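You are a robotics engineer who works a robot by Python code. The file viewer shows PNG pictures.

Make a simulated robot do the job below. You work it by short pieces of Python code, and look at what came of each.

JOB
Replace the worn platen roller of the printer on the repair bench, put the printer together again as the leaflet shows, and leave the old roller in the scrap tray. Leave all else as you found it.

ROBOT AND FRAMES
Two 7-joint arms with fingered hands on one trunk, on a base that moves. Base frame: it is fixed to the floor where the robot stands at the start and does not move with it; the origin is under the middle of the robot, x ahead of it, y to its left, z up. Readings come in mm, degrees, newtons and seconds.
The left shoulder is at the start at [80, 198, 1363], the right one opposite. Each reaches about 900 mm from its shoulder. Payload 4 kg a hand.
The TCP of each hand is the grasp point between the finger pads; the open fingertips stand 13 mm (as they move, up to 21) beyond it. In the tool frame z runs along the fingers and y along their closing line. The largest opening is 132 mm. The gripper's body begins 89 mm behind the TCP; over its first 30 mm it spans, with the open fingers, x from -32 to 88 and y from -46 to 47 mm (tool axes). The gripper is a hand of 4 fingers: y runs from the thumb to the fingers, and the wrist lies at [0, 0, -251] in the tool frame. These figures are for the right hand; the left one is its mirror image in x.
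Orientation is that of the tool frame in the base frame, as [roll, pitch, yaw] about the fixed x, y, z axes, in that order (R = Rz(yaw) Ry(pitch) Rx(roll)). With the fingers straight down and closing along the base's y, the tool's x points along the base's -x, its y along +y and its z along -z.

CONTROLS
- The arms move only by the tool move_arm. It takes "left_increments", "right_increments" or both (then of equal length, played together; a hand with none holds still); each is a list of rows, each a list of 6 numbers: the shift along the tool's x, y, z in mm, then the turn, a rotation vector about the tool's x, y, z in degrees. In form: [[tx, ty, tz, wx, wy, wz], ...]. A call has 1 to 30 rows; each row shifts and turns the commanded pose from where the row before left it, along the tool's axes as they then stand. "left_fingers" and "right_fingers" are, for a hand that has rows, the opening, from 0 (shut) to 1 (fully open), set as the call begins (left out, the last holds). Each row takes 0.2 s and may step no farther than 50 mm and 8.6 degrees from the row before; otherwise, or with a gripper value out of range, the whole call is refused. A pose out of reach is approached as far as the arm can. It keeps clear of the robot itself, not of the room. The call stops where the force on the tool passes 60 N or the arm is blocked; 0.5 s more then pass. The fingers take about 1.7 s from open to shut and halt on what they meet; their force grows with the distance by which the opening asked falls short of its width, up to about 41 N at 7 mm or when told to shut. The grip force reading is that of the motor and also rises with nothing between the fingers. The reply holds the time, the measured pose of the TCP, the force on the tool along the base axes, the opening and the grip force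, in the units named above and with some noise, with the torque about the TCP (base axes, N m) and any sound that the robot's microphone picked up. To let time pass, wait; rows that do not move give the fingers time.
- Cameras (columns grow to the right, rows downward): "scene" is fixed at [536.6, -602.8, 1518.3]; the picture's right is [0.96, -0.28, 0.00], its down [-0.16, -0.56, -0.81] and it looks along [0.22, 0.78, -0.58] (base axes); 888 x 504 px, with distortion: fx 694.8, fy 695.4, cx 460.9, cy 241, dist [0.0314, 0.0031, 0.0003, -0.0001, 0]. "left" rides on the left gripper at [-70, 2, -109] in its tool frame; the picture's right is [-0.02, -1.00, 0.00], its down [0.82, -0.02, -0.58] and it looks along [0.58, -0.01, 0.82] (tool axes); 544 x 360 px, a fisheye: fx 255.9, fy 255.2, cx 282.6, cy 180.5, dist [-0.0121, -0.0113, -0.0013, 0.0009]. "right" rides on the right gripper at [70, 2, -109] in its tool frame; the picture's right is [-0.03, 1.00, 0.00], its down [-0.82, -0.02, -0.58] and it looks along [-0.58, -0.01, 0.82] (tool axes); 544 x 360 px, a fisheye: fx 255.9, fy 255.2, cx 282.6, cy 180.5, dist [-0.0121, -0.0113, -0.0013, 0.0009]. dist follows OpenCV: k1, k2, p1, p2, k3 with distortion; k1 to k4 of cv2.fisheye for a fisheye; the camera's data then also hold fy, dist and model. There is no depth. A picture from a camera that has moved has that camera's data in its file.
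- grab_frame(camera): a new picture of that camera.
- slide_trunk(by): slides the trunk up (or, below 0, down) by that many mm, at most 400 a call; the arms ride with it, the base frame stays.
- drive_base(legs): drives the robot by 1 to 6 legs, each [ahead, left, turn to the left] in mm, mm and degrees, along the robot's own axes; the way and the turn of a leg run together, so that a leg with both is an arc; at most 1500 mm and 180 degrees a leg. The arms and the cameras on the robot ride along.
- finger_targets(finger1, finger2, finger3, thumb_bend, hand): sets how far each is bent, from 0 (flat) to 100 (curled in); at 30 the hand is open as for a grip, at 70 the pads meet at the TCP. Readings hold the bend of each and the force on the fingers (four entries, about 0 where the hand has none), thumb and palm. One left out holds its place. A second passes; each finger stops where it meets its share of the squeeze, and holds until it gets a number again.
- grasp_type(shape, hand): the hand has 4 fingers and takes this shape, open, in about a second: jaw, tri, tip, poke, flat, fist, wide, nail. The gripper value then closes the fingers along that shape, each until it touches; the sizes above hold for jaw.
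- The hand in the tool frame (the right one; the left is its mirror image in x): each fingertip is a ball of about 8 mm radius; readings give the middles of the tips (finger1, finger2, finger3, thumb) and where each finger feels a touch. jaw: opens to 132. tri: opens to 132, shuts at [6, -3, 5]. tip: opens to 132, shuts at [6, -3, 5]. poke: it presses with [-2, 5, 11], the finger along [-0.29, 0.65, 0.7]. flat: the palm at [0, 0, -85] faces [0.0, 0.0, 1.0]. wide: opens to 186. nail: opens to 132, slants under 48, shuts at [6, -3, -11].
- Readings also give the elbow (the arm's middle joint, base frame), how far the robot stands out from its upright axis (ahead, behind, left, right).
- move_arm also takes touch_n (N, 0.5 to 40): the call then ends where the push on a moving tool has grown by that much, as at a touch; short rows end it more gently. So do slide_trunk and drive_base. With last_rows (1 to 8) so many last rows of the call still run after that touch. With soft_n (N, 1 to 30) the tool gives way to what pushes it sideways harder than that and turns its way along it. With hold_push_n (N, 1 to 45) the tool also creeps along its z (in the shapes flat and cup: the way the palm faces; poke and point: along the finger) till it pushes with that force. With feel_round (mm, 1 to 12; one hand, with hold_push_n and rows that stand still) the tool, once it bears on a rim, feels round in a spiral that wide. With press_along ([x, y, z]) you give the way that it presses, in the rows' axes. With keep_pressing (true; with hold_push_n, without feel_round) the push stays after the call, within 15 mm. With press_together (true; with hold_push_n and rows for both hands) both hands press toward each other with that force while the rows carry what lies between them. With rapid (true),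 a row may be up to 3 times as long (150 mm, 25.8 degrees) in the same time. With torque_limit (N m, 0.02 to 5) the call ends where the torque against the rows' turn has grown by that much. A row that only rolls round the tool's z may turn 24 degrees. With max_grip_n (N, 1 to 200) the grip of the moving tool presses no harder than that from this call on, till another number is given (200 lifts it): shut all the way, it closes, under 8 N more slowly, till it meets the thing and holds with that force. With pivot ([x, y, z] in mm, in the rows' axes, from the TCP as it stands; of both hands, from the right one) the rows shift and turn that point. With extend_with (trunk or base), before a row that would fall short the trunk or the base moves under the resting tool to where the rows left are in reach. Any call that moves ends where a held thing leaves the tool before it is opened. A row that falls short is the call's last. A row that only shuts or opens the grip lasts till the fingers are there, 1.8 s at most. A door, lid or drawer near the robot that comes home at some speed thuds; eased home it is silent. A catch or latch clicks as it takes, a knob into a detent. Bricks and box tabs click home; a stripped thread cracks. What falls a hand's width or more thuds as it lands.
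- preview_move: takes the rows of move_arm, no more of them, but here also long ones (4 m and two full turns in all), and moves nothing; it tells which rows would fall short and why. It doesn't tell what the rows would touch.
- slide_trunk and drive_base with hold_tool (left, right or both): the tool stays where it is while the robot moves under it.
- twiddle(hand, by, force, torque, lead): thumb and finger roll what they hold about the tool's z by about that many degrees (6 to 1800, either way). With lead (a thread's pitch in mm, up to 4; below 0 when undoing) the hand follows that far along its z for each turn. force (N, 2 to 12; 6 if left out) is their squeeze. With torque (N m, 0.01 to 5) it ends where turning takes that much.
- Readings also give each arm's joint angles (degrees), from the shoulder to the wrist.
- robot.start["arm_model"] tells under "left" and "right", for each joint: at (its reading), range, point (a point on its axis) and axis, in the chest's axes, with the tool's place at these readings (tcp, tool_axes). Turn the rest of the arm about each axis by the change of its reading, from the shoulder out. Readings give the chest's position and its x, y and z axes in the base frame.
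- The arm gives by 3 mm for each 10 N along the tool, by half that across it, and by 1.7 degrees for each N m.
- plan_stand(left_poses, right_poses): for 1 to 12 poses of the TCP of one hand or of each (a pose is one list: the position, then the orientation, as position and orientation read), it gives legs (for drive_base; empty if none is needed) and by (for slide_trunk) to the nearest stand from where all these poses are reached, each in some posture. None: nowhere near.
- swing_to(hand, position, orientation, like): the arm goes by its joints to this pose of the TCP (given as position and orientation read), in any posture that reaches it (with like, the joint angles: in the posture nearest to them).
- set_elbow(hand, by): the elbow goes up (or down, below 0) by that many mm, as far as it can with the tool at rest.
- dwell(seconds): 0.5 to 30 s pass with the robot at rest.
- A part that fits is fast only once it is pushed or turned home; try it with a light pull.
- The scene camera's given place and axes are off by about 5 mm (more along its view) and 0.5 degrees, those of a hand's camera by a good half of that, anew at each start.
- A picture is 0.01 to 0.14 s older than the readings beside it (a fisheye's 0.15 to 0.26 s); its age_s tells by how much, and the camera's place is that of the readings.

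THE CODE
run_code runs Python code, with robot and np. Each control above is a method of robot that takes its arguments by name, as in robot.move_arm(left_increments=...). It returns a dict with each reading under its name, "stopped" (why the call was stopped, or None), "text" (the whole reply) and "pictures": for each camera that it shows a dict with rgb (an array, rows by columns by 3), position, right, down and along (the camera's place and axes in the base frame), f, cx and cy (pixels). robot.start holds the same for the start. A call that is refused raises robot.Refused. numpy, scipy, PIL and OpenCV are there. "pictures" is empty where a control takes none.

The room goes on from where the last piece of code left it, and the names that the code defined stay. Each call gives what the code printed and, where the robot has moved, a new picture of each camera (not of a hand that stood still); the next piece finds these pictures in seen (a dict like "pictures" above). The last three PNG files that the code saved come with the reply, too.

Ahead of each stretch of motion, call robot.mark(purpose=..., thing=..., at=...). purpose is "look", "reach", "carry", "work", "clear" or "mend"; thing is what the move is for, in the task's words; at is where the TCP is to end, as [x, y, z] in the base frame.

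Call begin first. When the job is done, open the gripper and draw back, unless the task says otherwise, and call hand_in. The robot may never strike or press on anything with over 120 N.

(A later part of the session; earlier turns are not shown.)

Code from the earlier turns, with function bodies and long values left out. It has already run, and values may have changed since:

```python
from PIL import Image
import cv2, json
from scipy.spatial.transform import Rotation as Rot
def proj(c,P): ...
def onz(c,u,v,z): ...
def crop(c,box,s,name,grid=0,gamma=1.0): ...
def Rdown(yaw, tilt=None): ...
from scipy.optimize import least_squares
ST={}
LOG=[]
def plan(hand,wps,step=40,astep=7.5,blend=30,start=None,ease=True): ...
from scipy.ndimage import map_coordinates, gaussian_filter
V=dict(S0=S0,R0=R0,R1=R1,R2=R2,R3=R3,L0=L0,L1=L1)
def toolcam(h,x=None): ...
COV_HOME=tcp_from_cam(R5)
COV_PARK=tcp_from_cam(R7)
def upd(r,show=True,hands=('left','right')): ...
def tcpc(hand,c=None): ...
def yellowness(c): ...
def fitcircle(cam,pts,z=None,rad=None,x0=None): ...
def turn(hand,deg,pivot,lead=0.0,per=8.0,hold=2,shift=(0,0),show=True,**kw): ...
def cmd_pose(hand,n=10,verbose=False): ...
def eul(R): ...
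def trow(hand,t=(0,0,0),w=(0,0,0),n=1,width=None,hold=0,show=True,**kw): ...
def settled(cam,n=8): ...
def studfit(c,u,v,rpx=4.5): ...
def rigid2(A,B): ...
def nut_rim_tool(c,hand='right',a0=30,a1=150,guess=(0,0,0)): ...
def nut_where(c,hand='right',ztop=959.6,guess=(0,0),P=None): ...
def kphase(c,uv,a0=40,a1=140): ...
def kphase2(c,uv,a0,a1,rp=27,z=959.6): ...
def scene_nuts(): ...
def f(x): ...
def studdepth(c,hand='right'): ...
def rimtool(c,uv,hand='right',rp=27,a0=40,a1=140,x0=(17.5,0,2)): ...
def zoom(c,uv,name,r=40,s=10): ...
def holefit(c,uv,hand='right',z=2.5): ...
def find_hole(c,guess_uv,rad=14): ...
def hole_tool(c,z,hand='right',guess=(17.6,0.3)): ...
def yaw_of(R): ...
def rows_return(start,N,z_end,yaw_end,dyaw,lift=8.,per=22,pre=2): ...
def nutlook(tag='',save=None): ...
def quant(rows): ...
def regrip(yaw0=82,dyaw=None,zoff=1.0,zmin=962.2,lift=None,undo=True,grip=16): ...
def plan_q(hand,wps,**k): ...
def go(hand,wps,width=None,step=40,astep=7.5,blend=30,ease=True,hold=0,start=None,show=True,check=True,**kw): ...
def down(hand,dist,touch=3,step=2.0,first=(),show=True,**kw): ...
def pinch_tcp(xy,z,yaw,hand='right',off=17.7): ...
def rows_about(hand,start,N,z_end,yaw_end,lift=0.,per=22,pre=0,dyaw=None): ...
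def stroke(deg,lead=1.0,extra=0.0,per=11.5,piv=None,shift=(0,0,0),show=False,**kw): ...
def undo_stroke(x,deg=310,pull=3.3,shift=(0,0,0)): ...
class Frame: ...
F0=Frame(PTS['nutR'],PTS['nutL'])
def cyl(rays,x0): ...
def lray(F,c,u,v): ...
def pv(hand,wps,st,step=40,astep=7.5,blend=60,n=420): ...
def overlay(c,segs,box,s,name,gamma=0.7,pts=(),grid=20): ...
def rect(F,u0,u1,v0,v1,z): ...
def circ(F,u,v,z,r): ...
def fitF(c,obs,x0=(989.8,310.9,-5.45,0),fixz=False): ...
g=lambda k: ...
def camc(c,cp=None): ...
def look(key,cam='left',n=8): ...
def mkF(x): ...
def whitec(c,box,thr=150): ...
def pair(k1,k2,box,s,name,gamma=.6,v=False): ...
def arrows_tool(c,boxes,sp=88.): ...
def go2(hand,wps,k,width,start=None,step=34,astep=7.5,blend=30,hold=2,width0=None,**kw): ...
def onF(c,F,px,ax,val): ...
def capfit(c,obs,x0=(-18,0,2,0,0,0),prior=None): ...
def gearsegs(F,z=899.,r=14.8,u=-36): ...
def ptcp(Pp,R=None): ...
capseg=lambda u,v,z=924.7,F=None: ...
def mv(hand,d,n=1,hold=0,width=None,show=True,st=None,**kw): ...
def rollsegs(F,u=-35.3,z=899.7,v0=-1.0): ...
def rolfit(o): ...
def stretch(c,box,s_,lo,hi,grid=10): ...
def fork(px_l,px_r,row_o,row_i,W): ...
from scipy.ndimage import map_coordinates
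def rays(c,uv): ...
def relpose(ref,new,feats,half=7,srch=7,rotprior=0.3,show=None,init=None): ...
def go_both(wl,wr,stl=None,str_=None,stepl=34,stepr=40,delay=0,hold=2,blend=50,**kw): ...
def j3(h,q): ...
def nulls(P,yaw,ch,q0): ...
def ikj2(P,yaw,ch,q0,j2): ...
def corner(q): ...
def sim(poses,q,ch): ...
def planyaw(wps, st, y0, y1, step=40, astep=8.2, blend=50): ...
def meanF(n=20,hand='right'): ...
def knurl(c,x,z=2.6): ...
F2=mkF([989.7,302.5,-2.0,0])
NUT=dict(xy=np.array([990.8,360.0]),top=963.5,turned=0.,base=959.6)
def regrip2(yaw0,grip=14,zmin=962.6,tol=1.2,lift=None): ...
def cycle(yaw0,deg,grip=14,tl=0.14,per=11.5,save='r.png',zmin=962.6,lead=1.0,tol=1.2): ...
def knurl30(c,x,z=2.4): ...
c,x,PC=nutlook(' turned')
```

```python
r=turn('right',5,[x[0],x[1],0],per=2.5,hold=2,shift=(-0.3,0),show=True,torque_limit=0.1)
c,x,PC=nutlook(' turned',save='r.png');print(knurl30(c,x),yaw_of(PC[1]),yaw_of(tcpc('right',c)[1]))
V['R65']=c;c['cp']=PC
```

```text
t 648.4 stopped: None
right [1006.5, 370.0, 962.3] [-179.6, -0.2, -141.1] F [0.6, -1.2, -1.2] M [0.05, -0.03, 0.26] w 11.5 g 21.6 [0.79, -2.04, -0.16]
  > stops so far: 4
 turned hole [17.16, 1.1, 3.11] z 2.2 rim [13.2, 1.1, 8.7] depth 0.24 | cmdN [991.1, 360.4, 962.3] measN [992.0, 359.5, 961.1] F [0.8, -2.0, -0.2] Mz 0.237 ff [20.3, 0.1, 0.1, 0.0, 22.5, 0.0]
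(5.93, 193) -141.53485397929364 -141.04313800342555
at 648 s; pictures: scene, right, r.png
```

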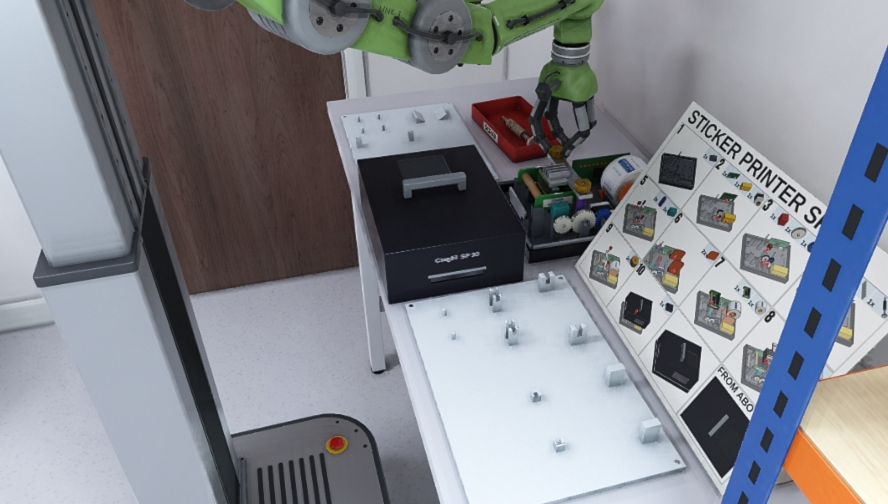

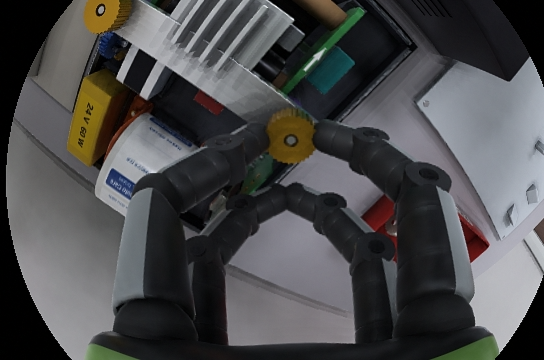

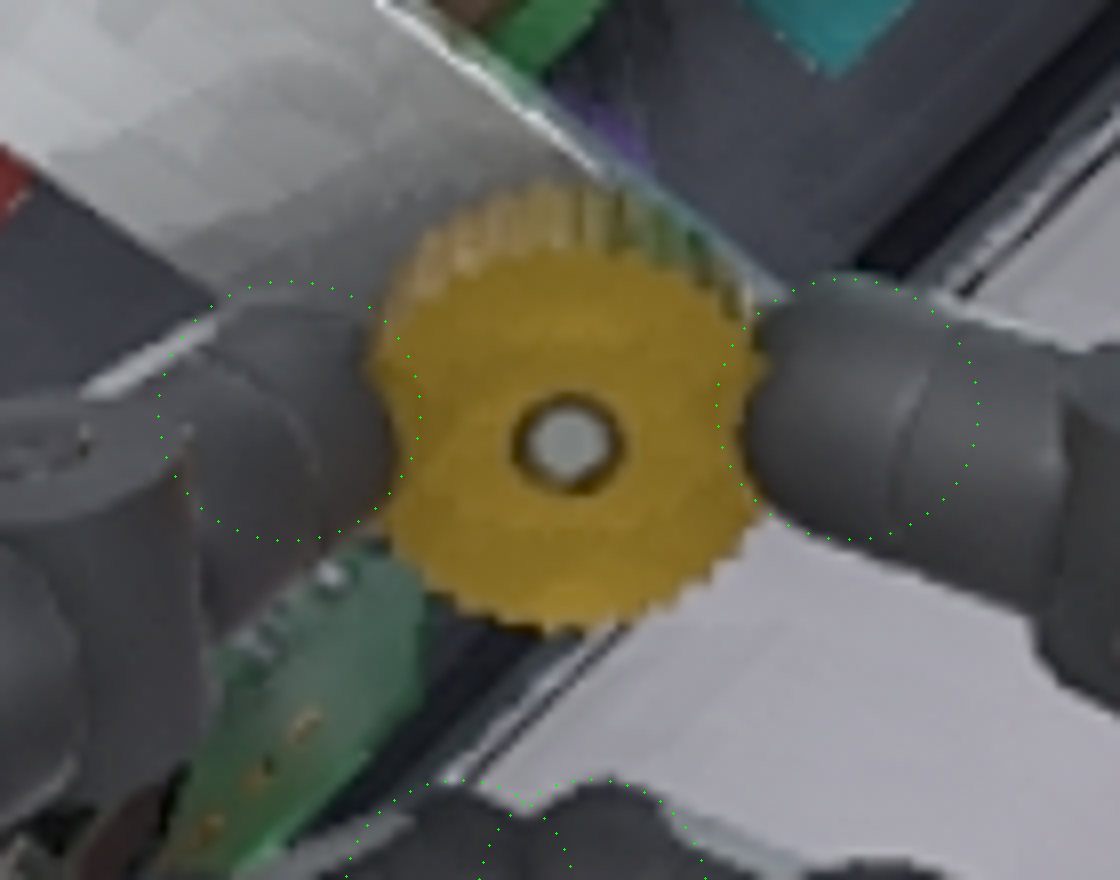

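```python
for i in range(0,22):
    l=LOG[i]
    if 'right_position' in l: print(i,l['clock'],l['right_position'],l['right_orientation'],'w',l['right_width'],'g',l['right_grip_force'],'F',l.get('right_mean force',l['right_wrist_force']),'M',l['right_moment'],'J',l['right_joint angles'],'ch',l['chest position'][2],l.get('heard',''),str(l['stopped'])[:40])
print(COV_HOME,COV_PARK)
c=camc(V['R65']);print('nuts',onz(c,290.6,140,959.6),onz(c,100.6,10,959.6))
print([(k,V[k]['st']['clock']) for k in ('R0','R1','R2','R3','R4','R5','R6','R7','R8','S0','S2') if 'st' in V[k]])
```

```text
0 0.0 [382.7, -70.1, 996.0] [-179.9, 0.0, 179.9] w 131.8 g 0.0 F [-0.1, 0.1, 0.1] M [0.01, 0.01, 0.01] J [-22.9, -38.0, 82.7, 73.4, 105.8, 163.9, 38.7] ch 1363.1  None
1 3.1 [785.8, 230.8, 997.5] [-179.9, 0.0, 179.9] w 131.8 g 0.0 F [0.1, -0.4, -0.5] M [-0.01, 0.02, -0.01] J [-22.9, -38.2, 82.8, 73.4, 105.7, 163.9, 38.7] ch 1363.3  None
2 5.1 [825.9, 243.9, 1039.4] [179.9, 0.4, 161.7] w 46.4 g 0.2 F [-1.2, -0.2, -0.6] M [0.02, 0.0, -0.01] J [-22.5, -31.9, 94.8, 55.9, 104.6, 165.0, 55.5] ch 1363.2  None
3 8.7 [1025.2, 301.9, 1038.8] [-179.8, -0.3, 89.8] w 51.7 g 0.1 F [0.7, 0.5, 0.1] M [-0.02, -0.04, -0.01] J [-19.9, 36.5, 37.5, 35.9, 125.0, 142.0, 144.8] ch 1367.8  None
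4 10.2 [1040.3, 303.6, 996.9] [-179.8, -0.1, 88.7] w 51.7 g 0.0 F [0.3, 1.0, -0.3] M [-0.03, 0.02, 0.01] J [-19.7, 41.8, 25.2, 37.1, 132.4, 131.1, 153.2] ch 1367.8  None
5 11.9 [1040.5, 306.0, 997.9] [-179.9, 0.0, 88.8] w 10.5 g 5.8 F [-0.04, 0.13, 0.06] M [0.0, 0.0, -0.01] J [-19.9, 42.3, 24.8, 36.9, 132.6, 130.8, 153.5] ch 1367.8  None
6 12.7 [1041.0, 305.4, 995.1] [-179.9, 0.0, 88.9] w 11.5 g 40.6 F [-1.19, -0.09, -0.17] M [0.05, -0.01, 0.09] J [-19.9, 42.0, 24.8, 37.0, 132.7, 130.7, 153.5] ch 1367.8  None
7 14.9 [1041.7, 305.2, 1037.5] [180.0, 0.1, 89.0] w 11.5 g 40.9 F [-0.3, -0.2, -5.2] M [0.01, 0.0, 0.01] J [-20.0, 42.3, 30.5, 35.4, 127.3, 138.1, 148.4] ch 1368.4 pop None
8 16.2 [1042.0, 306.3, 1097.9] [-179.9, 0.1, 89.0] w 11.5 g 40.5 F [-0.2, -1.2, -4.7] M [0.02, 0.0, 0.03] J [-20.0, 42.2, 31.7, 34.0, 127.6, 137.7, 148.7] ch 1427.0  None
9 21.3 [760.7, 304.9, 988.7] [-179.8, 0.0, 178.9] w 11.5 g 40.7 F [-0.2, -0.7, -4.9] M [-0.01, -0.02, -0.01] J [-36.3, -35.4, 75.1, 69.2, 126.0, 139.9, 73.5] ch 1419.9  None
10 23.8 [764.0, 306.6, 968.7] [-179.9, -0.1, 178.9] w 11.6 g 40.8 F [-0.1, -0.4, -4.1] M [0.04, 0.08, -0.02] J [-36.2, -33.0, 70.1, 69.6, 128.9, 136.0, 76.3] ch 1419.9  stopped in row 9 (right hand): the force
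11 24.4 [763.9, 306.5, 968.6] [-180.0, 0.0, 178.9] w 11.6 g 41.4 F [0.21, -0.3, -0.14] M [0.03, 0.08, -0.03] J [-36.1, -32.9, 70.0, 69.7, 129.1, 135.8, 76.3] ch 1420.0  None
12 27.2 [764.1, 306.9, 968.5] [-179.9, 0.0, 178.9] w 48.5 g 0.1 F [-0.17, -0.12, 0.09] M [-0.01, -0.01, -0.03] J [-36.2, -32.8, 69.9, 69.6, 128.9, 135.8, 76.4] ch 1419.9  None
13 29.7 [924.6, 280.2, 1028.7] [-179.9, 0.0, 178.9] w 48.5 g 0.0 F [0.2, -1.0, -0.4] M [0.02, -0.03, -0.01] J [-21.9, 0.1, 65.7, 42.4, 127.1, 138.4, 60.2] ch 1425.1  None
14 30.6 [924.5, 280.2, 1028.9] [-179.9, 0.0, 178.9] w 126.2 g 0.1 F [-0.4, 0.2, 1.1] M [0.0, -0.01, 0.02] J [-21.9, 0.1, 65.7, 42.4, 127.1, 138.4, 60.2] ch 1425.1  None
15 34.2 [1005.0, 242.6, 999.2] [179.6, 0.0, 89.2] w 40.8 g 0.1 F [-0.23, -0.06, -0.5] M [0.0, 0.0, 0.04] J [-14.9, 23.7, 33.1, 47.5, 132.4, 130.9, 148.1] ch 1426.4  None
16 35.7 [1000.0, 230.1, 959.4] [-179.7, 0.0, 88.6] w 40.8 g 0.1 F [-0.4, -0.3, 0.2] M [-0.01, 0.0, -0.03] J [-13.6, 23.2, 28.2, 48.4, 136.7, 124.3, 151.4] ch 1426.4  None
17 51.8 [1031.2, 231.6, 963.0] [179.6, 0.3, 177.2] w 21.4 g 0.1 F [8.12, 0.91, -1.66] M [-0.01, -0.03, -0.11] J [-13.1, 29.8, 28.0, 39.3, 140.0, 119.0, 65.6] ch 1419.2  None
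18 55.7 [992.3, 230.7, 982.0] [-179.6, 0.0, 82.1] w 41.6 g 0.0 F [-0.31, 0.03, 0.09] M [0.02, -0.04, -0.01] J [-13.9, 23.0, 26.1, 57.6, 128.8, 136.4, 150.5] ch 1417.5  None
19 57.0 [994.8, 229.4, 961.8] [179.9, -0.3, 82.1] w 38.0 g 0.1 F [0.4, -0.5, -0.7] M [0.0, 0.01, 0.02] J [-13.6, 23.9, 22.3, 57.8, 132.9, 130.6, 154.1] ch 1417.5  None
20 58.7 [994.8, 229.2, 959.8] [179.9, -0.3, 82.1] w 19.6 g 14.1 F [-0.13, -0.78, 0.28] M [0.03, 0.05, 0.02] J [-13.6, 24.1, 21.9, 57.7, 133.2, 130.1, 154.5] ch 1417.5  None
21 60.9 [1009.6, 230.8, 960.0] [179.7, 0.1, 126.8] w 18.6 g 14.2 F [4.0, -3.46, 0.39] M [0.01, -0.02, -0.17] J [-13.6, 26.3, 23.8, 51.3, 135.6, 126.0, 112.4] ch 1418.9  None
(array([1040.7,  305.2,  996.7]), array([[ 0.,  1., -0.],
       [ 1., -0.,  0.],
       [ 0., -0., -1.]])) (array([763.9, 306.8, 967.9]), array([[-1.,  0., -0.],
       [ 0.,  1., -0.],
       [ 0., -0., -1.]]))
nuts [991.2 360.5 959.6] [986.  244.1 959.6]
[('R0', 0.0), ('R1', 3.1), ('R2', 5.1), ('R3', 8.7), ('R4', 10.2), ('R5', 12.7), ('R6', 21.3), ('R7', 24.4), ('R8', 27.2), ('S2', 23.8)]
at 648 s; pictures: none, as the robot has not moved
```

```python
for k in ('R4','R5','R7','R8','R9','R10'):
    v=V[k];print(k,v['st']['clock'],tcpc('right',v)[0],round(yaw_of(tcpc('right',v)[1]),2))
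def g(k,ga=0.55): return (255*(V[k]['f32']/255.).clip(0,1)**ga).astype(np.uint8)
Image.fromarray(np.vstack([np.hstack([g('R5'),g('R7')]),np.hstack([g('R8'),g('R10')])])).resize((1632,1080),Image.BICUBIC).save('r.png')
```

```text
R4 10.2 [1039.8  303.2  996.6] 88.69
R5 12.7 [1040.7  305.2  996.7] 88.92
R7 24.4 [763.9 306.8 967.9] 178.77
R8 27.2 [764.2 307.  967.2] 178.89
R9 30.6 [ 925.   279.9 1029.5] 178.89
R10 34.2 [1004.6  243.5  999.3] 89.12
at 648 s; pictures: r.png
```

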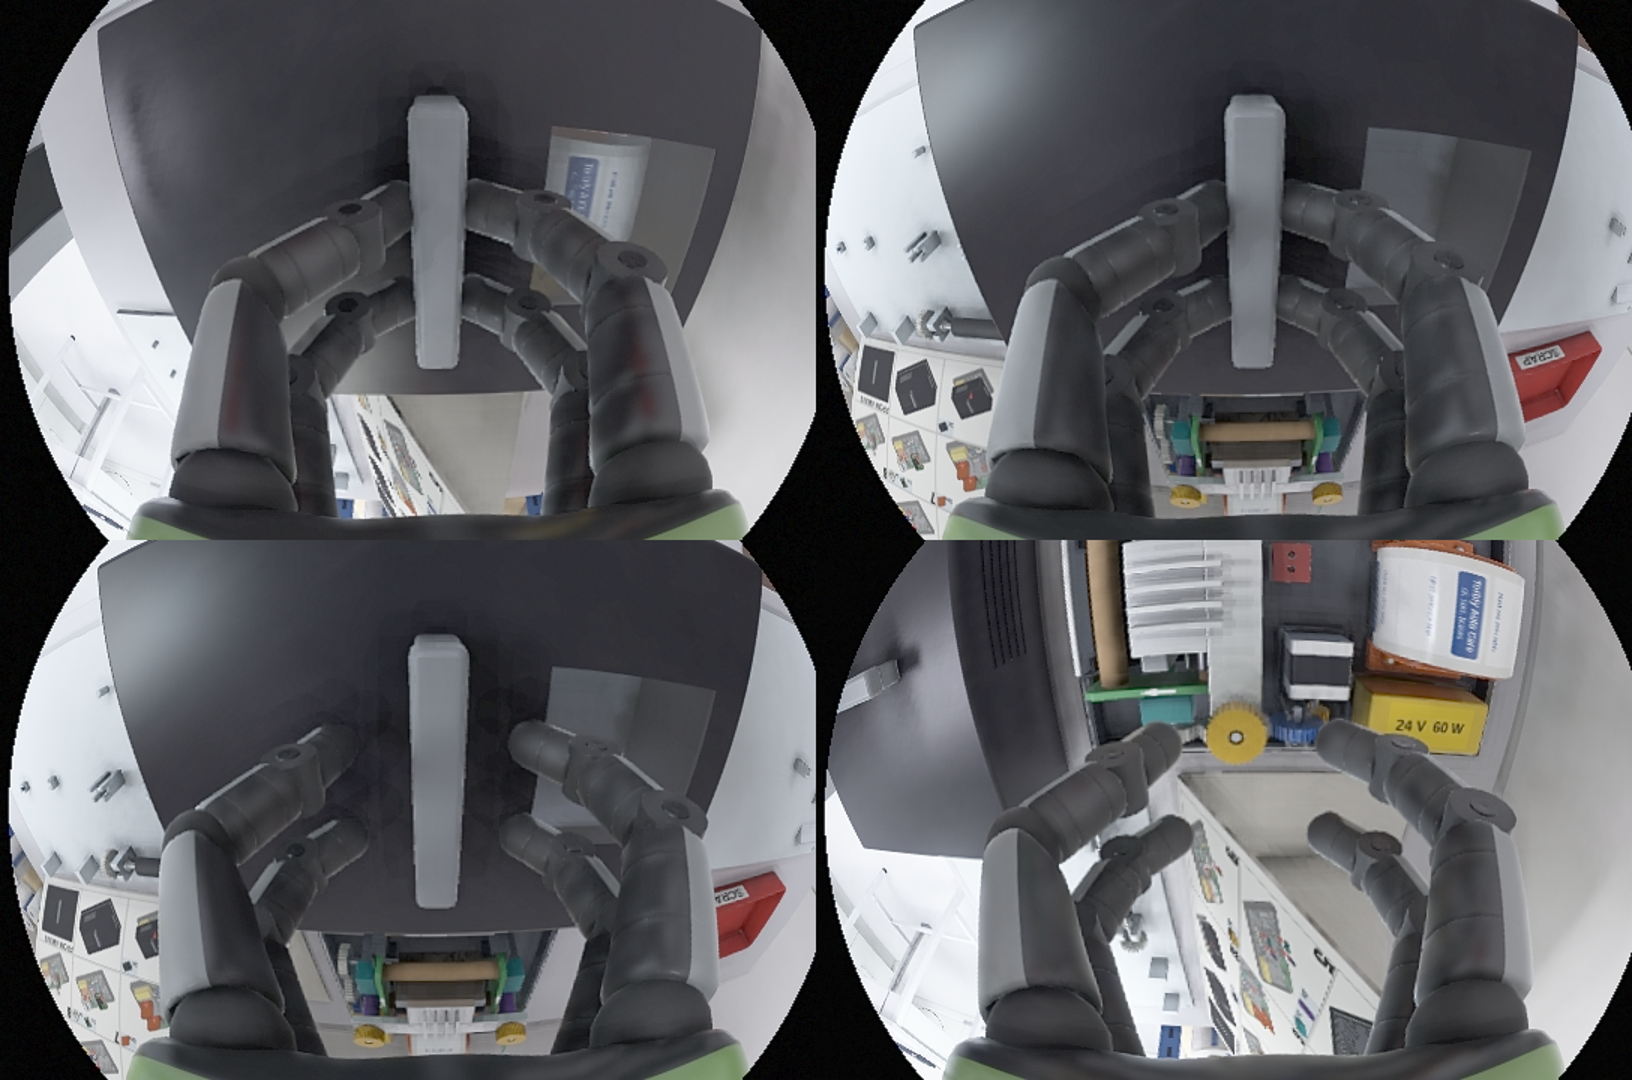

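```python
P9,R9=tcpc('right',V['R9']);q=F0.R.T@(P9-F0.o);T9=F2.o+F2.R@q;y9=yaw_of(R9)+F2.yaw-F0.yaw;print(T9,y9)
st=cmd_pose('right',8)
wp=[(st[0]+[0,0,30],st[1],22),(T9,Rdown(y9))]
rows,poses=plan('right',wp,30,7.5,40,st);rows=quant(rows);print(robot.preview_move(right_increments=rows)['text'][:40])
robot.mark(purpose='clear',thing='second thumb nut',at=(st[0]+[0,0,30]).round(1).tolist())
r=upd(robot.move_arm(right_increments=[[0]*6]*3,right_fingers=40/132),False)
robot.mark(purpose='reach',thing='printer cover',at=[763.9,306.8,968])
r=upd(robot.move_arm(right_increments=rows+[[0]*6]*3,right_fingers=64/132),True,('right',))
look('R66','right',12);print(V['R66']['cp'][0],tcpc('right',V['R66'])[0]);V['S42']=settled('scene',8)
pair('R9','R66',(0,0,544,360),1.7,'r.png',gamma=.55)
crop(V['R66'],(130,40,440,260),4,'r2.png',grid=20,gamma=.55)
```

```text
[ 912.6  276.9 1029.5] 177.96772248338868
every row is in reach
right fingertips a
t 652.6 stopped: None
right [911.6, 276.6, 1030.2] [-180.0, -0.2, 177.8] F [0.1, 0.3, -0.4] M [-0.01, 0.03, -0.01] w 63.7 g 0.1 [-0.15, 0.14, -0.05]
  > stops so far: 4
[ 912.4  277.  1029.6] [ 913.3  276.3 1028.5]
at 653 s; pictures: scene, right, r.png, r2.png
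```

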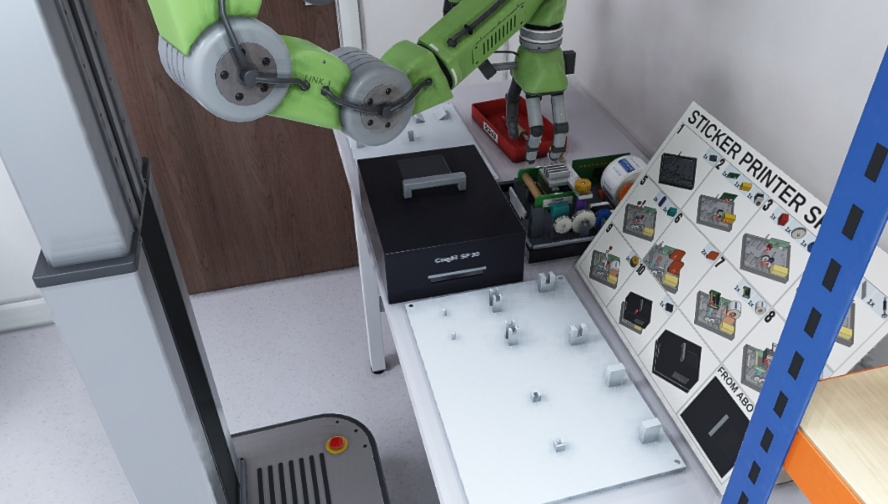

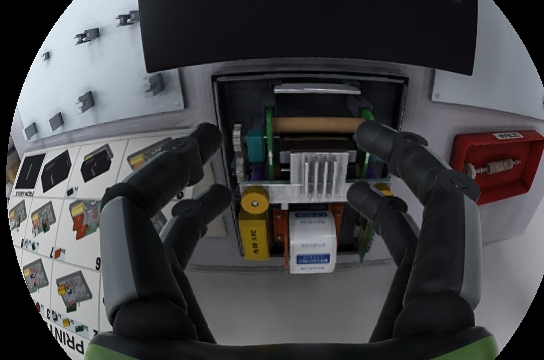

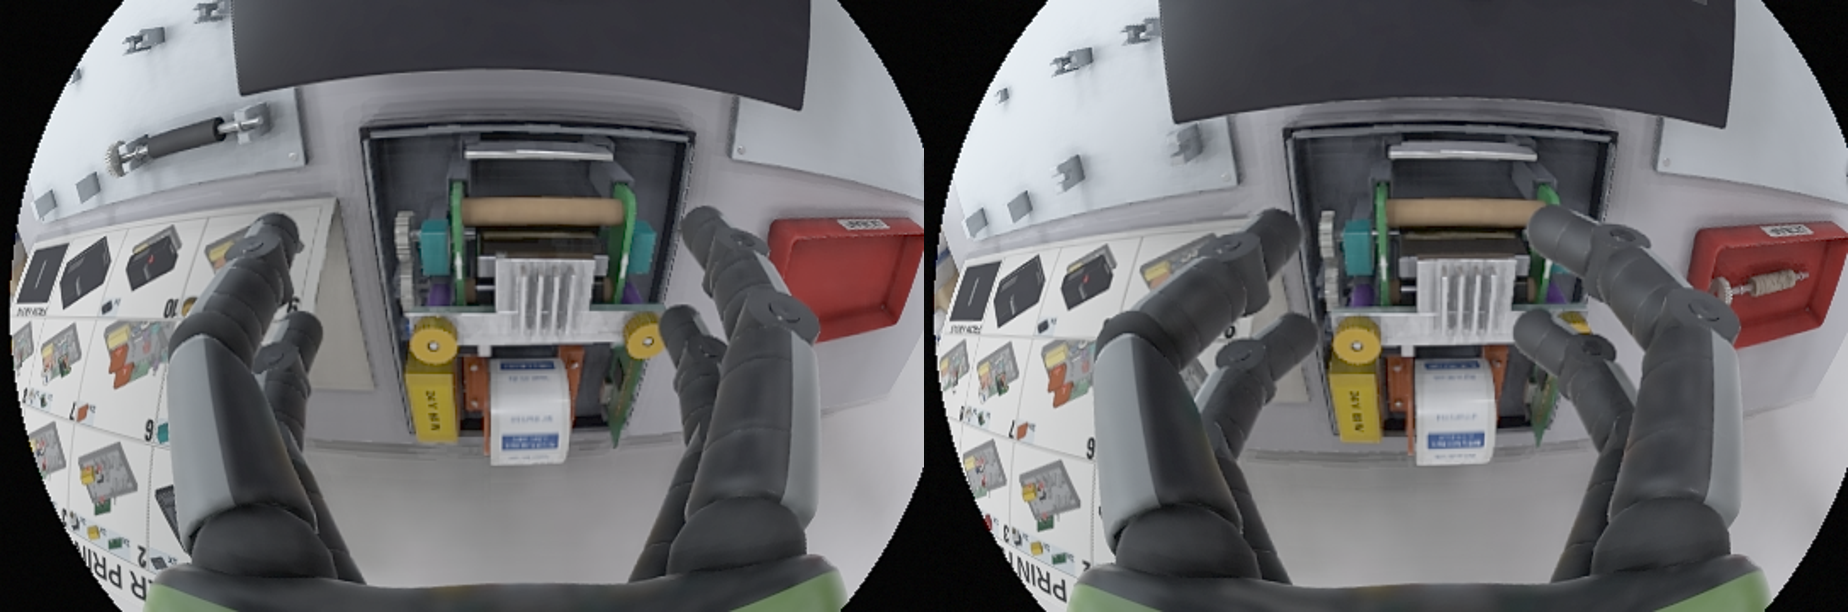

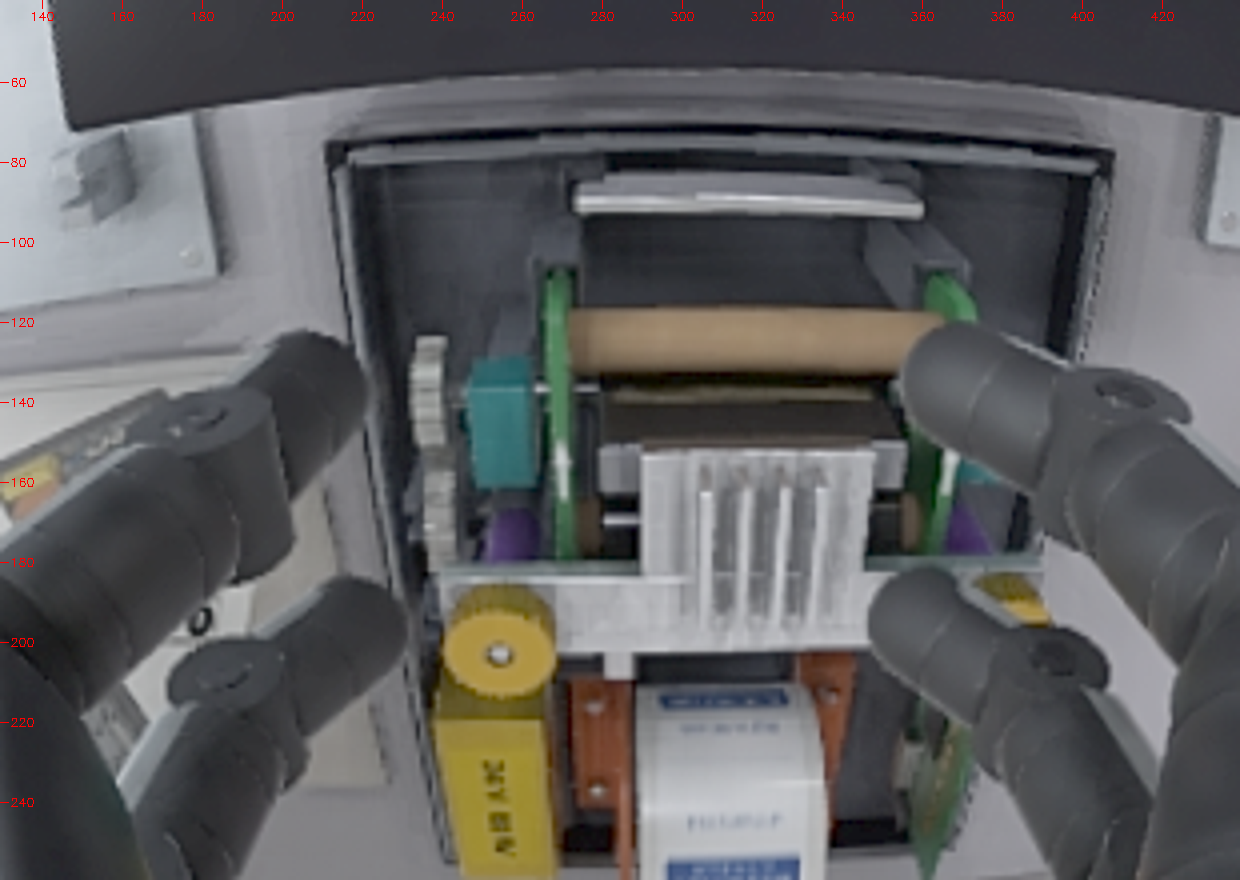

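```python
V['R9']['cp']=tcpc('right',V['R9'])
FT_P=[(213,77,883),(407,79,883),(274,91,915),(359,92,915),(264,107,905),(368,106,905),(255,203,959.6),(252,236,893),(243,256,893),(266,257,893),(278,217,865),(337,214,865),(311,214,925),(291,271,925),(333,271,925),(362,259,915),(270,134,935)]
FT_W=[(172,92,858.5),(179,96,858.5),(434,90,858.5),(432,93,858.5),(141,55,943),(472,64,943),(453,131,886),(508,132,870),(52,110,870),(27,120,870),(84,24,880),(50,158,890),(62,270,1010),(20,225,1000)]
ini=(V['R9']['cp'][0].copy(),V['R9']['cp'][1])
Pp,Rp=relpose(V['R9'],V['R66'],FT_P,show=True,rotprior=0.5,init=ini)
Pw,Rw=relpose(V['R9'],V['R66'],FT_W,show=True,rotprior=0.3)
print('hand in old printer frame',Pp,yaw_of(Rp),' hand in world(R9)',Pw,yaw_of(Rw),' cmd',V['R66']['cp'][0],yaw_of(V['R66']['cp'][1]))
for name,(P_,R_) in (('world feats',(Pw,Rw)),('cmd',V['R66']['cp']),('meas',tcpc('right',V['R66']))):
    dy=yaw_of(R_)-yaw_of(Rp);Rz=Rot.from_euler('z',dy,degrees=True).as_matrix()
    f=lambda p:P_+Rz@(np.array(p)-Pp)
    print(name,'dyaw',round(dy,2),'origin',f([*F0.o[:2],950])[:2],'cover home',f(COV_HOME[0]),'yaw',round(88.92+dy,2))
print('from studs',F2.o+F2.R@F0.R.T@(COV_HOME[0]-F0.o),88.92+F2.yaw-F0.yaw)
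```

```text
corr [-0.1 -0.4  0.3  0.3  0.1 -0. ] 
score [1.  1.  0.9 1.  0.8 0.9 0.9 1.  0.9 1.  0.9 0.9 1.  1.  1.  0.8 0.7] 
res [[0.2, 0.2], [0.3, -0.1], [-0.1, 0.3], [-0.2, 0.0], [-0.0, -1.7], [-0.3, -0.7], [0.3, 0.2], [0.1, -0.0], [-0.0, -0.5], [0.1, 0.2], [0.1, -0.3], [-0.6, -0.0], [1.1, 0.2], [-1.0, 0.1], [-0.9, 0.1], [0.4, 0.1], [-0.0, 0.0]]
corr [-0.3 -1.1  0.5 -0.   0.1 -0.1] 
score [1.  1.  1.  1.  1.  1.  1.  0.8 1.  1.  0.9 0.9 0.9 0.9] 
res [[0.1, -0.0], [0.2, 0.1], [0.2, -0.1], [0.1, -0.1], [0.1, 0.1], [0.1, -0.1], [-0.3, 0.6], [-0.2, -0.3], [-0.0, -0.0], [-0.0, 0.1], [-0.2, 0.0], [0.1, 0.1], [-0.8, -0.6], [0.1, -0.0]]
hand in old printer frame [ 924.8  279.5 1029.7] 178.8532799765619  hand in world(R9) [ 912.2  275.9 1030. ] 177.7714647206889  cmd [ 912.4  277.  1029.6] 177.9227255630258
world feats dyaw -1.08 origin [989.5 301.6] cover home [1028.5  299.4  997. ] yaw 87.84
cmd dyaw -0.93 origin [989.7 302.9] cover home [1028.8  300.8  996.5] yaw 87.99
meas dyaw -1.12 origin [990.7 301.9] cover home [1029.7  299.7  995.5] yaw 87.8
from studs [1028.7  300.4  996.7] 87.9970672520794
at 653 s; pictures: none, as the robot has not moved
```

```python
COV_NEW=np.array([1028.8,300.0,996.7]);COV_YAW=87.9
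st=V['R66']['cp']
wp=[((772,305.5,1006),Rdown(178.85),30),((763.9,306.8,968.0),None)]
r=go('right',wp,step=32,blend=30,hold=3,start=st,width=44)
look('R67','right');print(V['R67']['cp'][0],tcpc('right',V['R67'])[0])
V['R7']['cp']=tcpc('right',V['R7'])
FT_C=[(275,66,970),(309,66,970),(280,243,970),(304,243,970),(368,86,943),(476,100,943),(66,21,943),(506,23,943)]
P,R=relpose(V['R7'],V['R67'],FT_C,show=True,rotprior=0.3);print(P-V['R7']['cp'][0],yaw_of(R)-yaw_of(V['R7']['cp'][1]))
```

```text
t 654.9 stopped: None
right [763.3, 306.4, 969.8] [179.9, -0.1, 178.7] F [-0.2, 0.5, -0.1] M [-0.01, -0.01, -0.01] w 43.9 g 0.0 [-0.38, 0.12, 0.05]
  > stops so far: 4
[763.9 306.9 967.9] [764.2 306.9 969. ]
corr [ 0.1  0.2  1.1 -0.  -0.1 -0.2] 
score [1.  1.  1.  1.  1.  1.  0.9 0.9] 
res [[-0.1, -0.5], [0.1, 0.1], [0.0, -0.2], [0.0, 0.2], [0.0, 0.0], [0.1, -0.1], [-0.0, 0.2], [-0.1, 1.0]]
[0.1 0.2 1. ] -0.0866633908632366
at 655 s; pictures: scene, right
```

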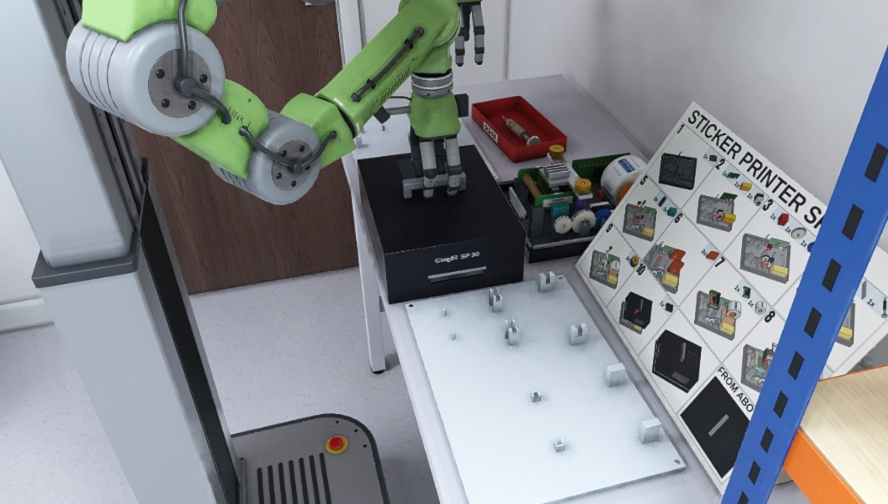

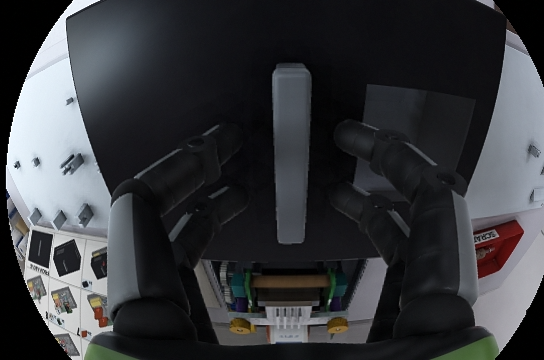

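```python
r=upd(robot.move_arm(right_increments=[[0,0,0.6,0,0,0]]+[[0]*6]*8,right_fingers=0,max_grip_n=41),True,('right',))
print(ST['right_finger forces'])
look('R68','right');print(V['R68']['cp'][0],tcpc('right',V['R68'])[0])
P,R=relpose(V['R7'],V['R68'],FT_C,show=False,rotprior=0.3);print(P-V['R7']['cp'][0],yaw_of(R)-yaw_of(V['R7']['cp'][1]))
st=V['R68']['cp']
wp=[((764,306.8,1092),Rdown(178.85),30),((885,305,1100),Rdown(COV_YAW),30),((COV_NEW[0],COV_NEW[1],1098),Rdown(COV_YAW))]
print(pv('right',wp,st,step=32,astep=7,blend=30))
rows,poses=plan('right',wp,32,7,30,st);qs=sim(poses,np.array(ST['right_joint angles']),np.array(ST['chest position']))
print([q.round(0).tolist() for q in qs[::4]])
print([(p.round(0).tolist(),round(yaw_of(R))) for p,R in poses])
```

```text
t 658.8 stopped: None
right [763.4, 306.4, 970.0] [179.9, 0.0, 178.9] F [-1.6, -1.3, 0.4] M [0.02, -0.01, 0.01] w 12.2 g 41.1 [0.0, -0.29, -0.03]
  > stops so far: 4
[38.5, 37.1, 36.6, 0.0, 40.1, 0.0]
[763.8 306.8 967.2] [763.1 307.  969.2]
[0.1 0.8 1.4] -0.0231669854135248
(24, 'every row is in reach | right ')
[[-36.0, -23.0, 52.0, 83.0, 121.0, 147.0, 68.0], [-35.0, -33.0, 87.0, 65.0, 102.0, 168.0, 51.0], [-32.0, -24.0, 84.0, 60.0, 95.0, 175.0, 67.0], [-30.0, -15.0, 78.0, 57.0, 87.0, 183.0, 84.0], [-27.0, -6.0, 73.0, 52.0, 78.0, 192.0, 100.0], [-22.0, 23.0, 44.0, 49.0, 69.0, 202.0, 93.0]]
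[([764.0, 307.0, 980.0], 179), ([764.0, 307.0, 1004.0], 179), ([764.0, 307.0, 1035.0], 179), ([764.0, 307.0, 1066.0], 179), ([774.0, 307.0, 1087.0], 177), ([781.0, 307.0, 1091.0], 170), ([789.0, 306.0, 1093.0], 163), ([798.0, 306.0, 1094.0], 156), ([806.0, 306.0, 1095.0], 150), ([815.0, 306.0, 1095.0], 143), ([823.0, 306.0, 1096.0], 136), ([832.0, 306.0, 1096.0], 129), ([841.0, 306.0, 1097.0], 123), ([849.0, 306.0, 1098.0], 116), ([858.0, 305.0, 1098.0], 109), ([866.0, 305.0, 1099.0], 103), ([875.0, 305.0, 1099.0], 96), ([883.0, 305.0, 1099.0], 89), ([910.0, 304.0, 1100.0], 88), ([941.0, 303.0, 1099.0], 88), ([972.0, 302.0, 1099.0], 88), ([1003.0, 301.0, 1098.0], 88), ([1021.0, 300.0, 1098.0], 88), ([1029.0, 300.0, 1098.0], 88)]
at 659 s; pictures: scene, right
```

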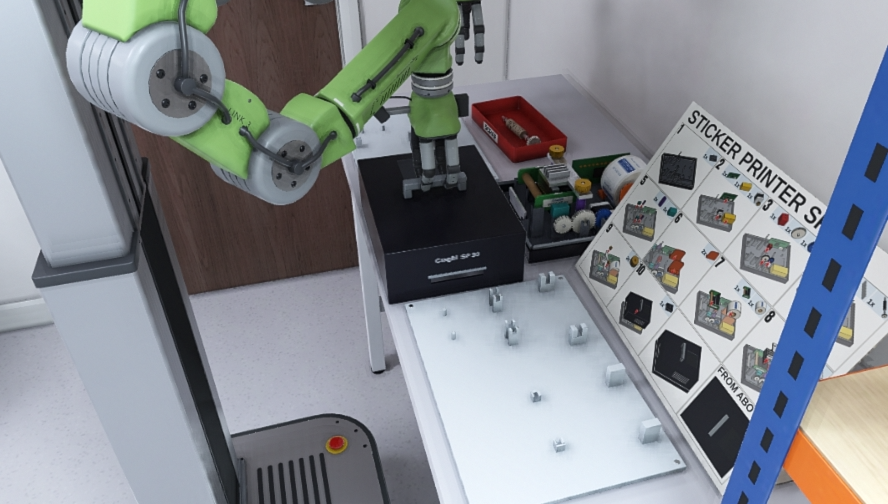

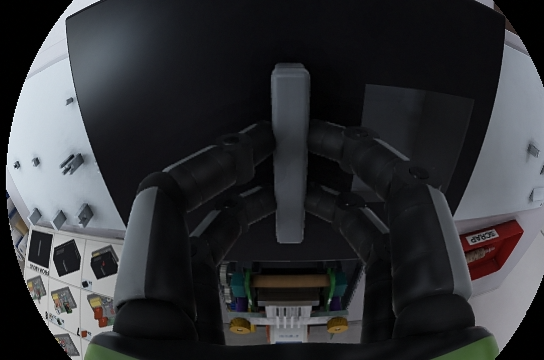

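```python
robot.mark(purpose='carry',thing='printer cover onto the printer',at=[1028.8,300.0,997.5])
wp=[((764,306.8,1090),Rdown(178.85),30),((885,305,1098),Rdown(COV_YAW),30),((COV_NEW[0],COV_NEW[1],1097),Rdown(COV_YAW),14),((COV_NEW[0],COV_NEW[1],1080),None)]
r=go('right',wp,step=32,astep=7,blend=30,hold=3,start=st)
print(ST['right_joint angles'],ST['chest position'],ST['right_finger forces'])
look('R69','right');print(V['R69']['cp'][0],tcpc('right',V['R69'])[0],yaw_of(tcpc('right',V['R69'])[1]));V['S43']=settled('scene',8)
V['R5']['cp']=tcpc('right',V['R5'])
def inhand(v):
    P,R=relpose(V['R5'],v,FT_C,rotprior=0.6,init=V['R5']['cp']);P0,R0=V['R5']['cp']
    return P,R,R0.T@(P-P0),np.degrees(Rot.from_matrix(R0.T@R).as_rotvec())
print('hand rel. to cover, against the first grip (tool axes)',inhand(V['R69'])[2:])
crop(V['S43'],(470,60,690,290),4,'s.png',gamma=.55)
```

```text
t 665.1 stopped: None
right [1027.8, 299.8, 1080.4] [-179.9, -0.2, 87.9] F [-1.0, 0.1, -4.7] M [-0.02, -0.03, 0.01] w 12.2 g 40.8 [0.04, -0.16, -4.81]
  > stops so far: 4
[-19.8, 34.9, 37.7, 34.5, 129.2, 135.8, 151.0] [411.0, 304.1, 1432.9] [38.6, 37.5, 36.8, 0.0, 39.3, 0.0]
[1028.7  299.7 1080.4] [1027.   300.  1080.1] 87.80877375269621
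hand rel. to cover, against the first grip (tool axes) (array([-0. ,  0.3, -2.7]), array([-1.1, -0. , -0.5]))
at 665 s; pictures: scene, right, s.png
```

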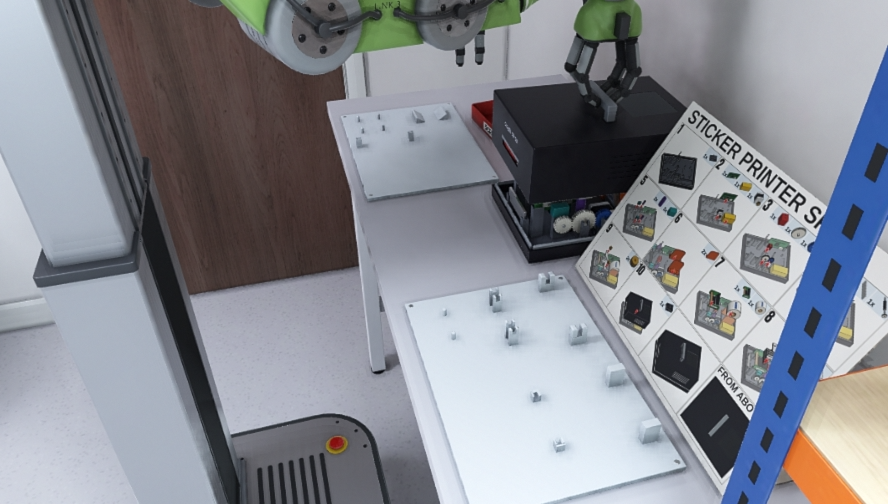

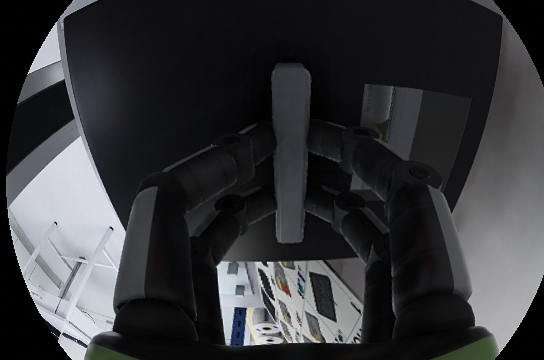

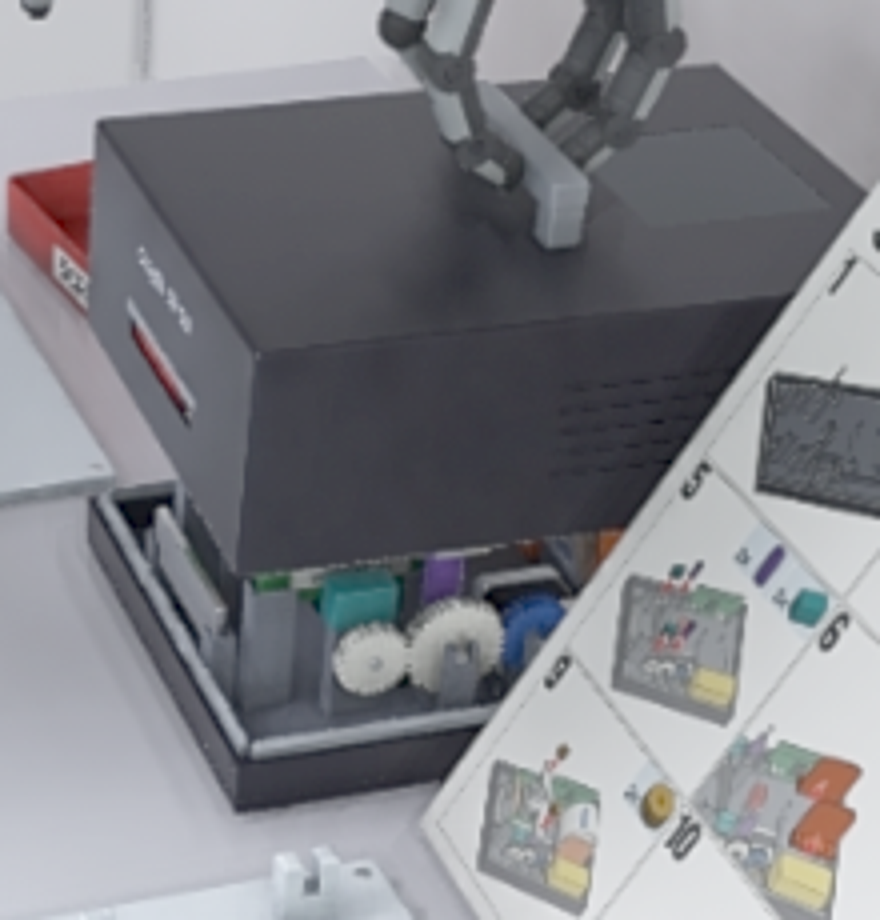

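```python
def edgepts(v,cam,A,B,n=40,w=5,tr=(0.05,0.95),minc=8,mask=None):
    """sub-pixel points of the strongest edge near the projected segment A-B"""
    gi=gaussian_filter(np.sqrt(v['f32'].mean(2)+2)*16,0.6);out=[]
    for t in np.linspace(*tr,n):
        X=A+(B-A)*t;p=proj(cam,X)[0];p2=proj(cam,X+(B-A)*0.01)[0];d=(p2-p)/np.linalg.norm(p2-p);nr=np.array([-d[1],d[0]])
        if not(4<p[0]<gi.shape[1]-5 and 4<p[1]<gi.shape[0]-5) or (mask and not mask(p)): continue
        s=np.arange(-w,w+.01,0.1);pr=map_coordinates(gi,[p[1]+s*nr[1],p[0]+s*nr[0]],order=1);gr=np.abs(gaussian_filter(pr,3,order=1))*10
        k=np.argmax(gr)
        if gr[k]>minc and 5<k<len(s)-6:
            lo=max(0,k-10);ww=np.clip(gr[lo:k+11]-gr[k]*0.5,0,None);out.append(p+nr*(ww@s[lo:k+11])/ww.sum())
    return np.array(out).reshape(-1,2)
tc=toolcam('right');HX,HY=104.,139.
def covT(x): return x[:3],Rot.from_rotvec(np.radians(x[3:6])).as_matrix()
SEG=[((HX,-HY),(-HX,-HY)),((HX,HY),(-HX,HY)),((-HX,-HY),(-HX,HY)),((HX,-HY),(HX,HY))]
def covfit(v,x0=(0,0,25.,0,0,0),draw=None):
    x=np.array(x0,float)
    msk=[lambda p:30<p[1]<215,lambda p:30<p[1]<200,lambda p:228<p[0]<355,lambda p:(72<p[0]<110 or 460<p[0]<500)]
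    for it in range(3):
        o,R=covT(x);E=[edgepts(v,tc,o+R@[*a,0],o+R@[*b,0],n=120,w=6 if it==0 else 3,tr=(0.01,0.99),minc=3,mask=m) for (a,b),m in zip(SEG,msk)]
        Ds=[rays(tc,e) if len(e) else np.zeros((0,3)) for e in E]
        def f(x):
            o,R=covT(x);res=[]
            for (a,b),D in zip(SEG,Ds):
                A=o+R@[*a,0]-tc['position'];B=o+R@[*b,0]-tc['position'];nn=np.cross(A,B);nn/=np.linalg.norm(nn);res.append((D/np.linalg.norm(D,axis=1)[:,None])@nn*255)
            return np.concatenate(res)
        s=least_squares(f,x,loss='soft_l1',f_scale=0.3);x=s.x
    if draw:
        a=np.array(Image.fromarray((255*(v['f32']/255.)**.5).astype(np.uint8)).resize((1088,720),Image.BICUBIC))
        for e in E:
            for p in e: cv2.circle(a,(int(p[0]*2+1),int(p[1]*2+1)),1,(255,0,0),-1)
        Image.fromarray(a).save(draw)
    return x.round(2).tolist(),[len(e) for e in E],round(np.std(s.fun),2)
for k in ('R5','R6','R7','R68','R69'): print(k,covfit(V[k],draw='r.png' if k=='R69' else None), 'tool rpy',Rot.from_matrix(tcpc('right',V[k])[1]).as_euler('xyz',degrees=True).round(2).tolist())
```

```text
R5 ([0.37, 1.82, 23.63, 0.03, -0.03, 0.01], [87, 79, 47, 15], np.float64(0.24)) tool rpy [-179.82, -0.07, 88.92]
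R6 ([0.12, 2.65, 23.76, 1.04, -0.38, 0.41], [85, 80, 47, 17], np.float64(0.44)) tool rpy [-179.8, 0.01, 178.81]
R7 ([0.06, 3.39, 23.48, 0.71, -0.11, 0.4], [86, 80, 45, 14], np.float64(0.41)) tool rpy [-179.96, -0.0, 178.77]
R68 ([0.24, 0.64, 25.2, 0.11, -0.02, 0.45], [88, 80, 45, 16], np.float64(0.33)) tool rpy [179.98, 0.01, 178.71]
R69 ([0.43, 0.76, 25.68, 1.33, 0.03, 0.56], [87, 80, 46, 16], np.float64(0.29)) tool rpy [180.0, -0.11, 87.81]
at 665 s; pictures: r.png
```

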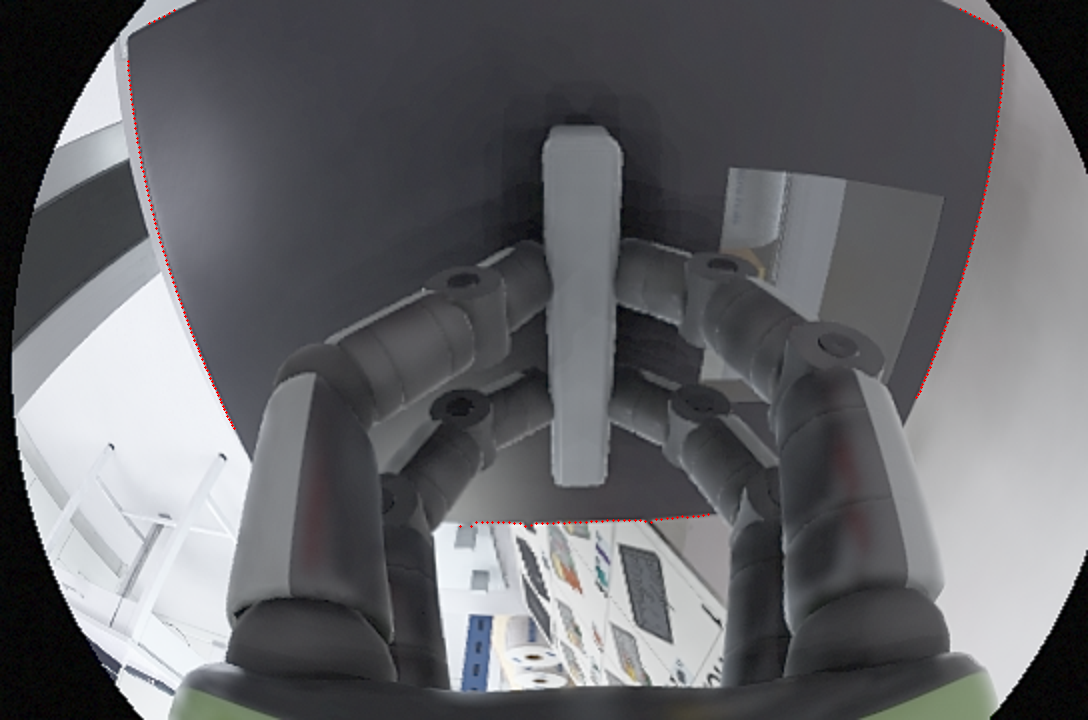

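```python
x5=np.array(covfit(V['R5'])[0]);o5,C5=covT(x5)
Rh=Rdown(COV_YAW);COV_O=COV_NEW+Rh@o5;COV_R=Rh@C5
def hand_for(xc,dz):
    o,C=covT(np.array(xc));R=COV_R@C.T;return COV_O+[0,0,dz]-R@o,R
xc=covfit(V['R69'])[0];Pt,Rt=hand_for(xc,14);print(Pt,Rot.from_matrix(Rt).as_euler('xyz',degrees=True))
r=go('right',[(Pt+[0,0,35],Rt,10),(Pt,None)],step=14,blend=10,hold=3,touch_n=6)
look('R70','right');print(V['R70']['cp'][0],tcpc('right',V['R70'])[0],Rot.from_matrix(tcpc('right',V['R70'])[1]).as_euler('xyz',degrees=True).round(2).tolist());V['S44']=settled('scene',12)
xc=covfit(V['R70'])[0];print(xc,hand_for(xc,14)[0])
pair('S0','S44',(480,140,630,280),5,'s.png',gamma=.45)
```

```text
[1029.3  299.9 1012.7] [178.7   0.1  88.4]
t 669.4 stopped: None
right [1030.3, 299.4, 1014.1] [178.9, 0.1, 88.3] F [1.0, -0.1, -4.6] M [0.0, -0.02, 0.02] w 12.8 g 40.7 [-0.17, 0.08, -4.94]
  > stops so far: 4
[1029.3  299.9 1012.6] [1030.2  300.7 1012.4] [178.77, 0.18, 88.31]
[0.46, 0.65, 25.66, 1.53, 0.2, 0.65] [1029.3  300.  1012.7]
at 669 s; pictures: scene, right, s.png
```

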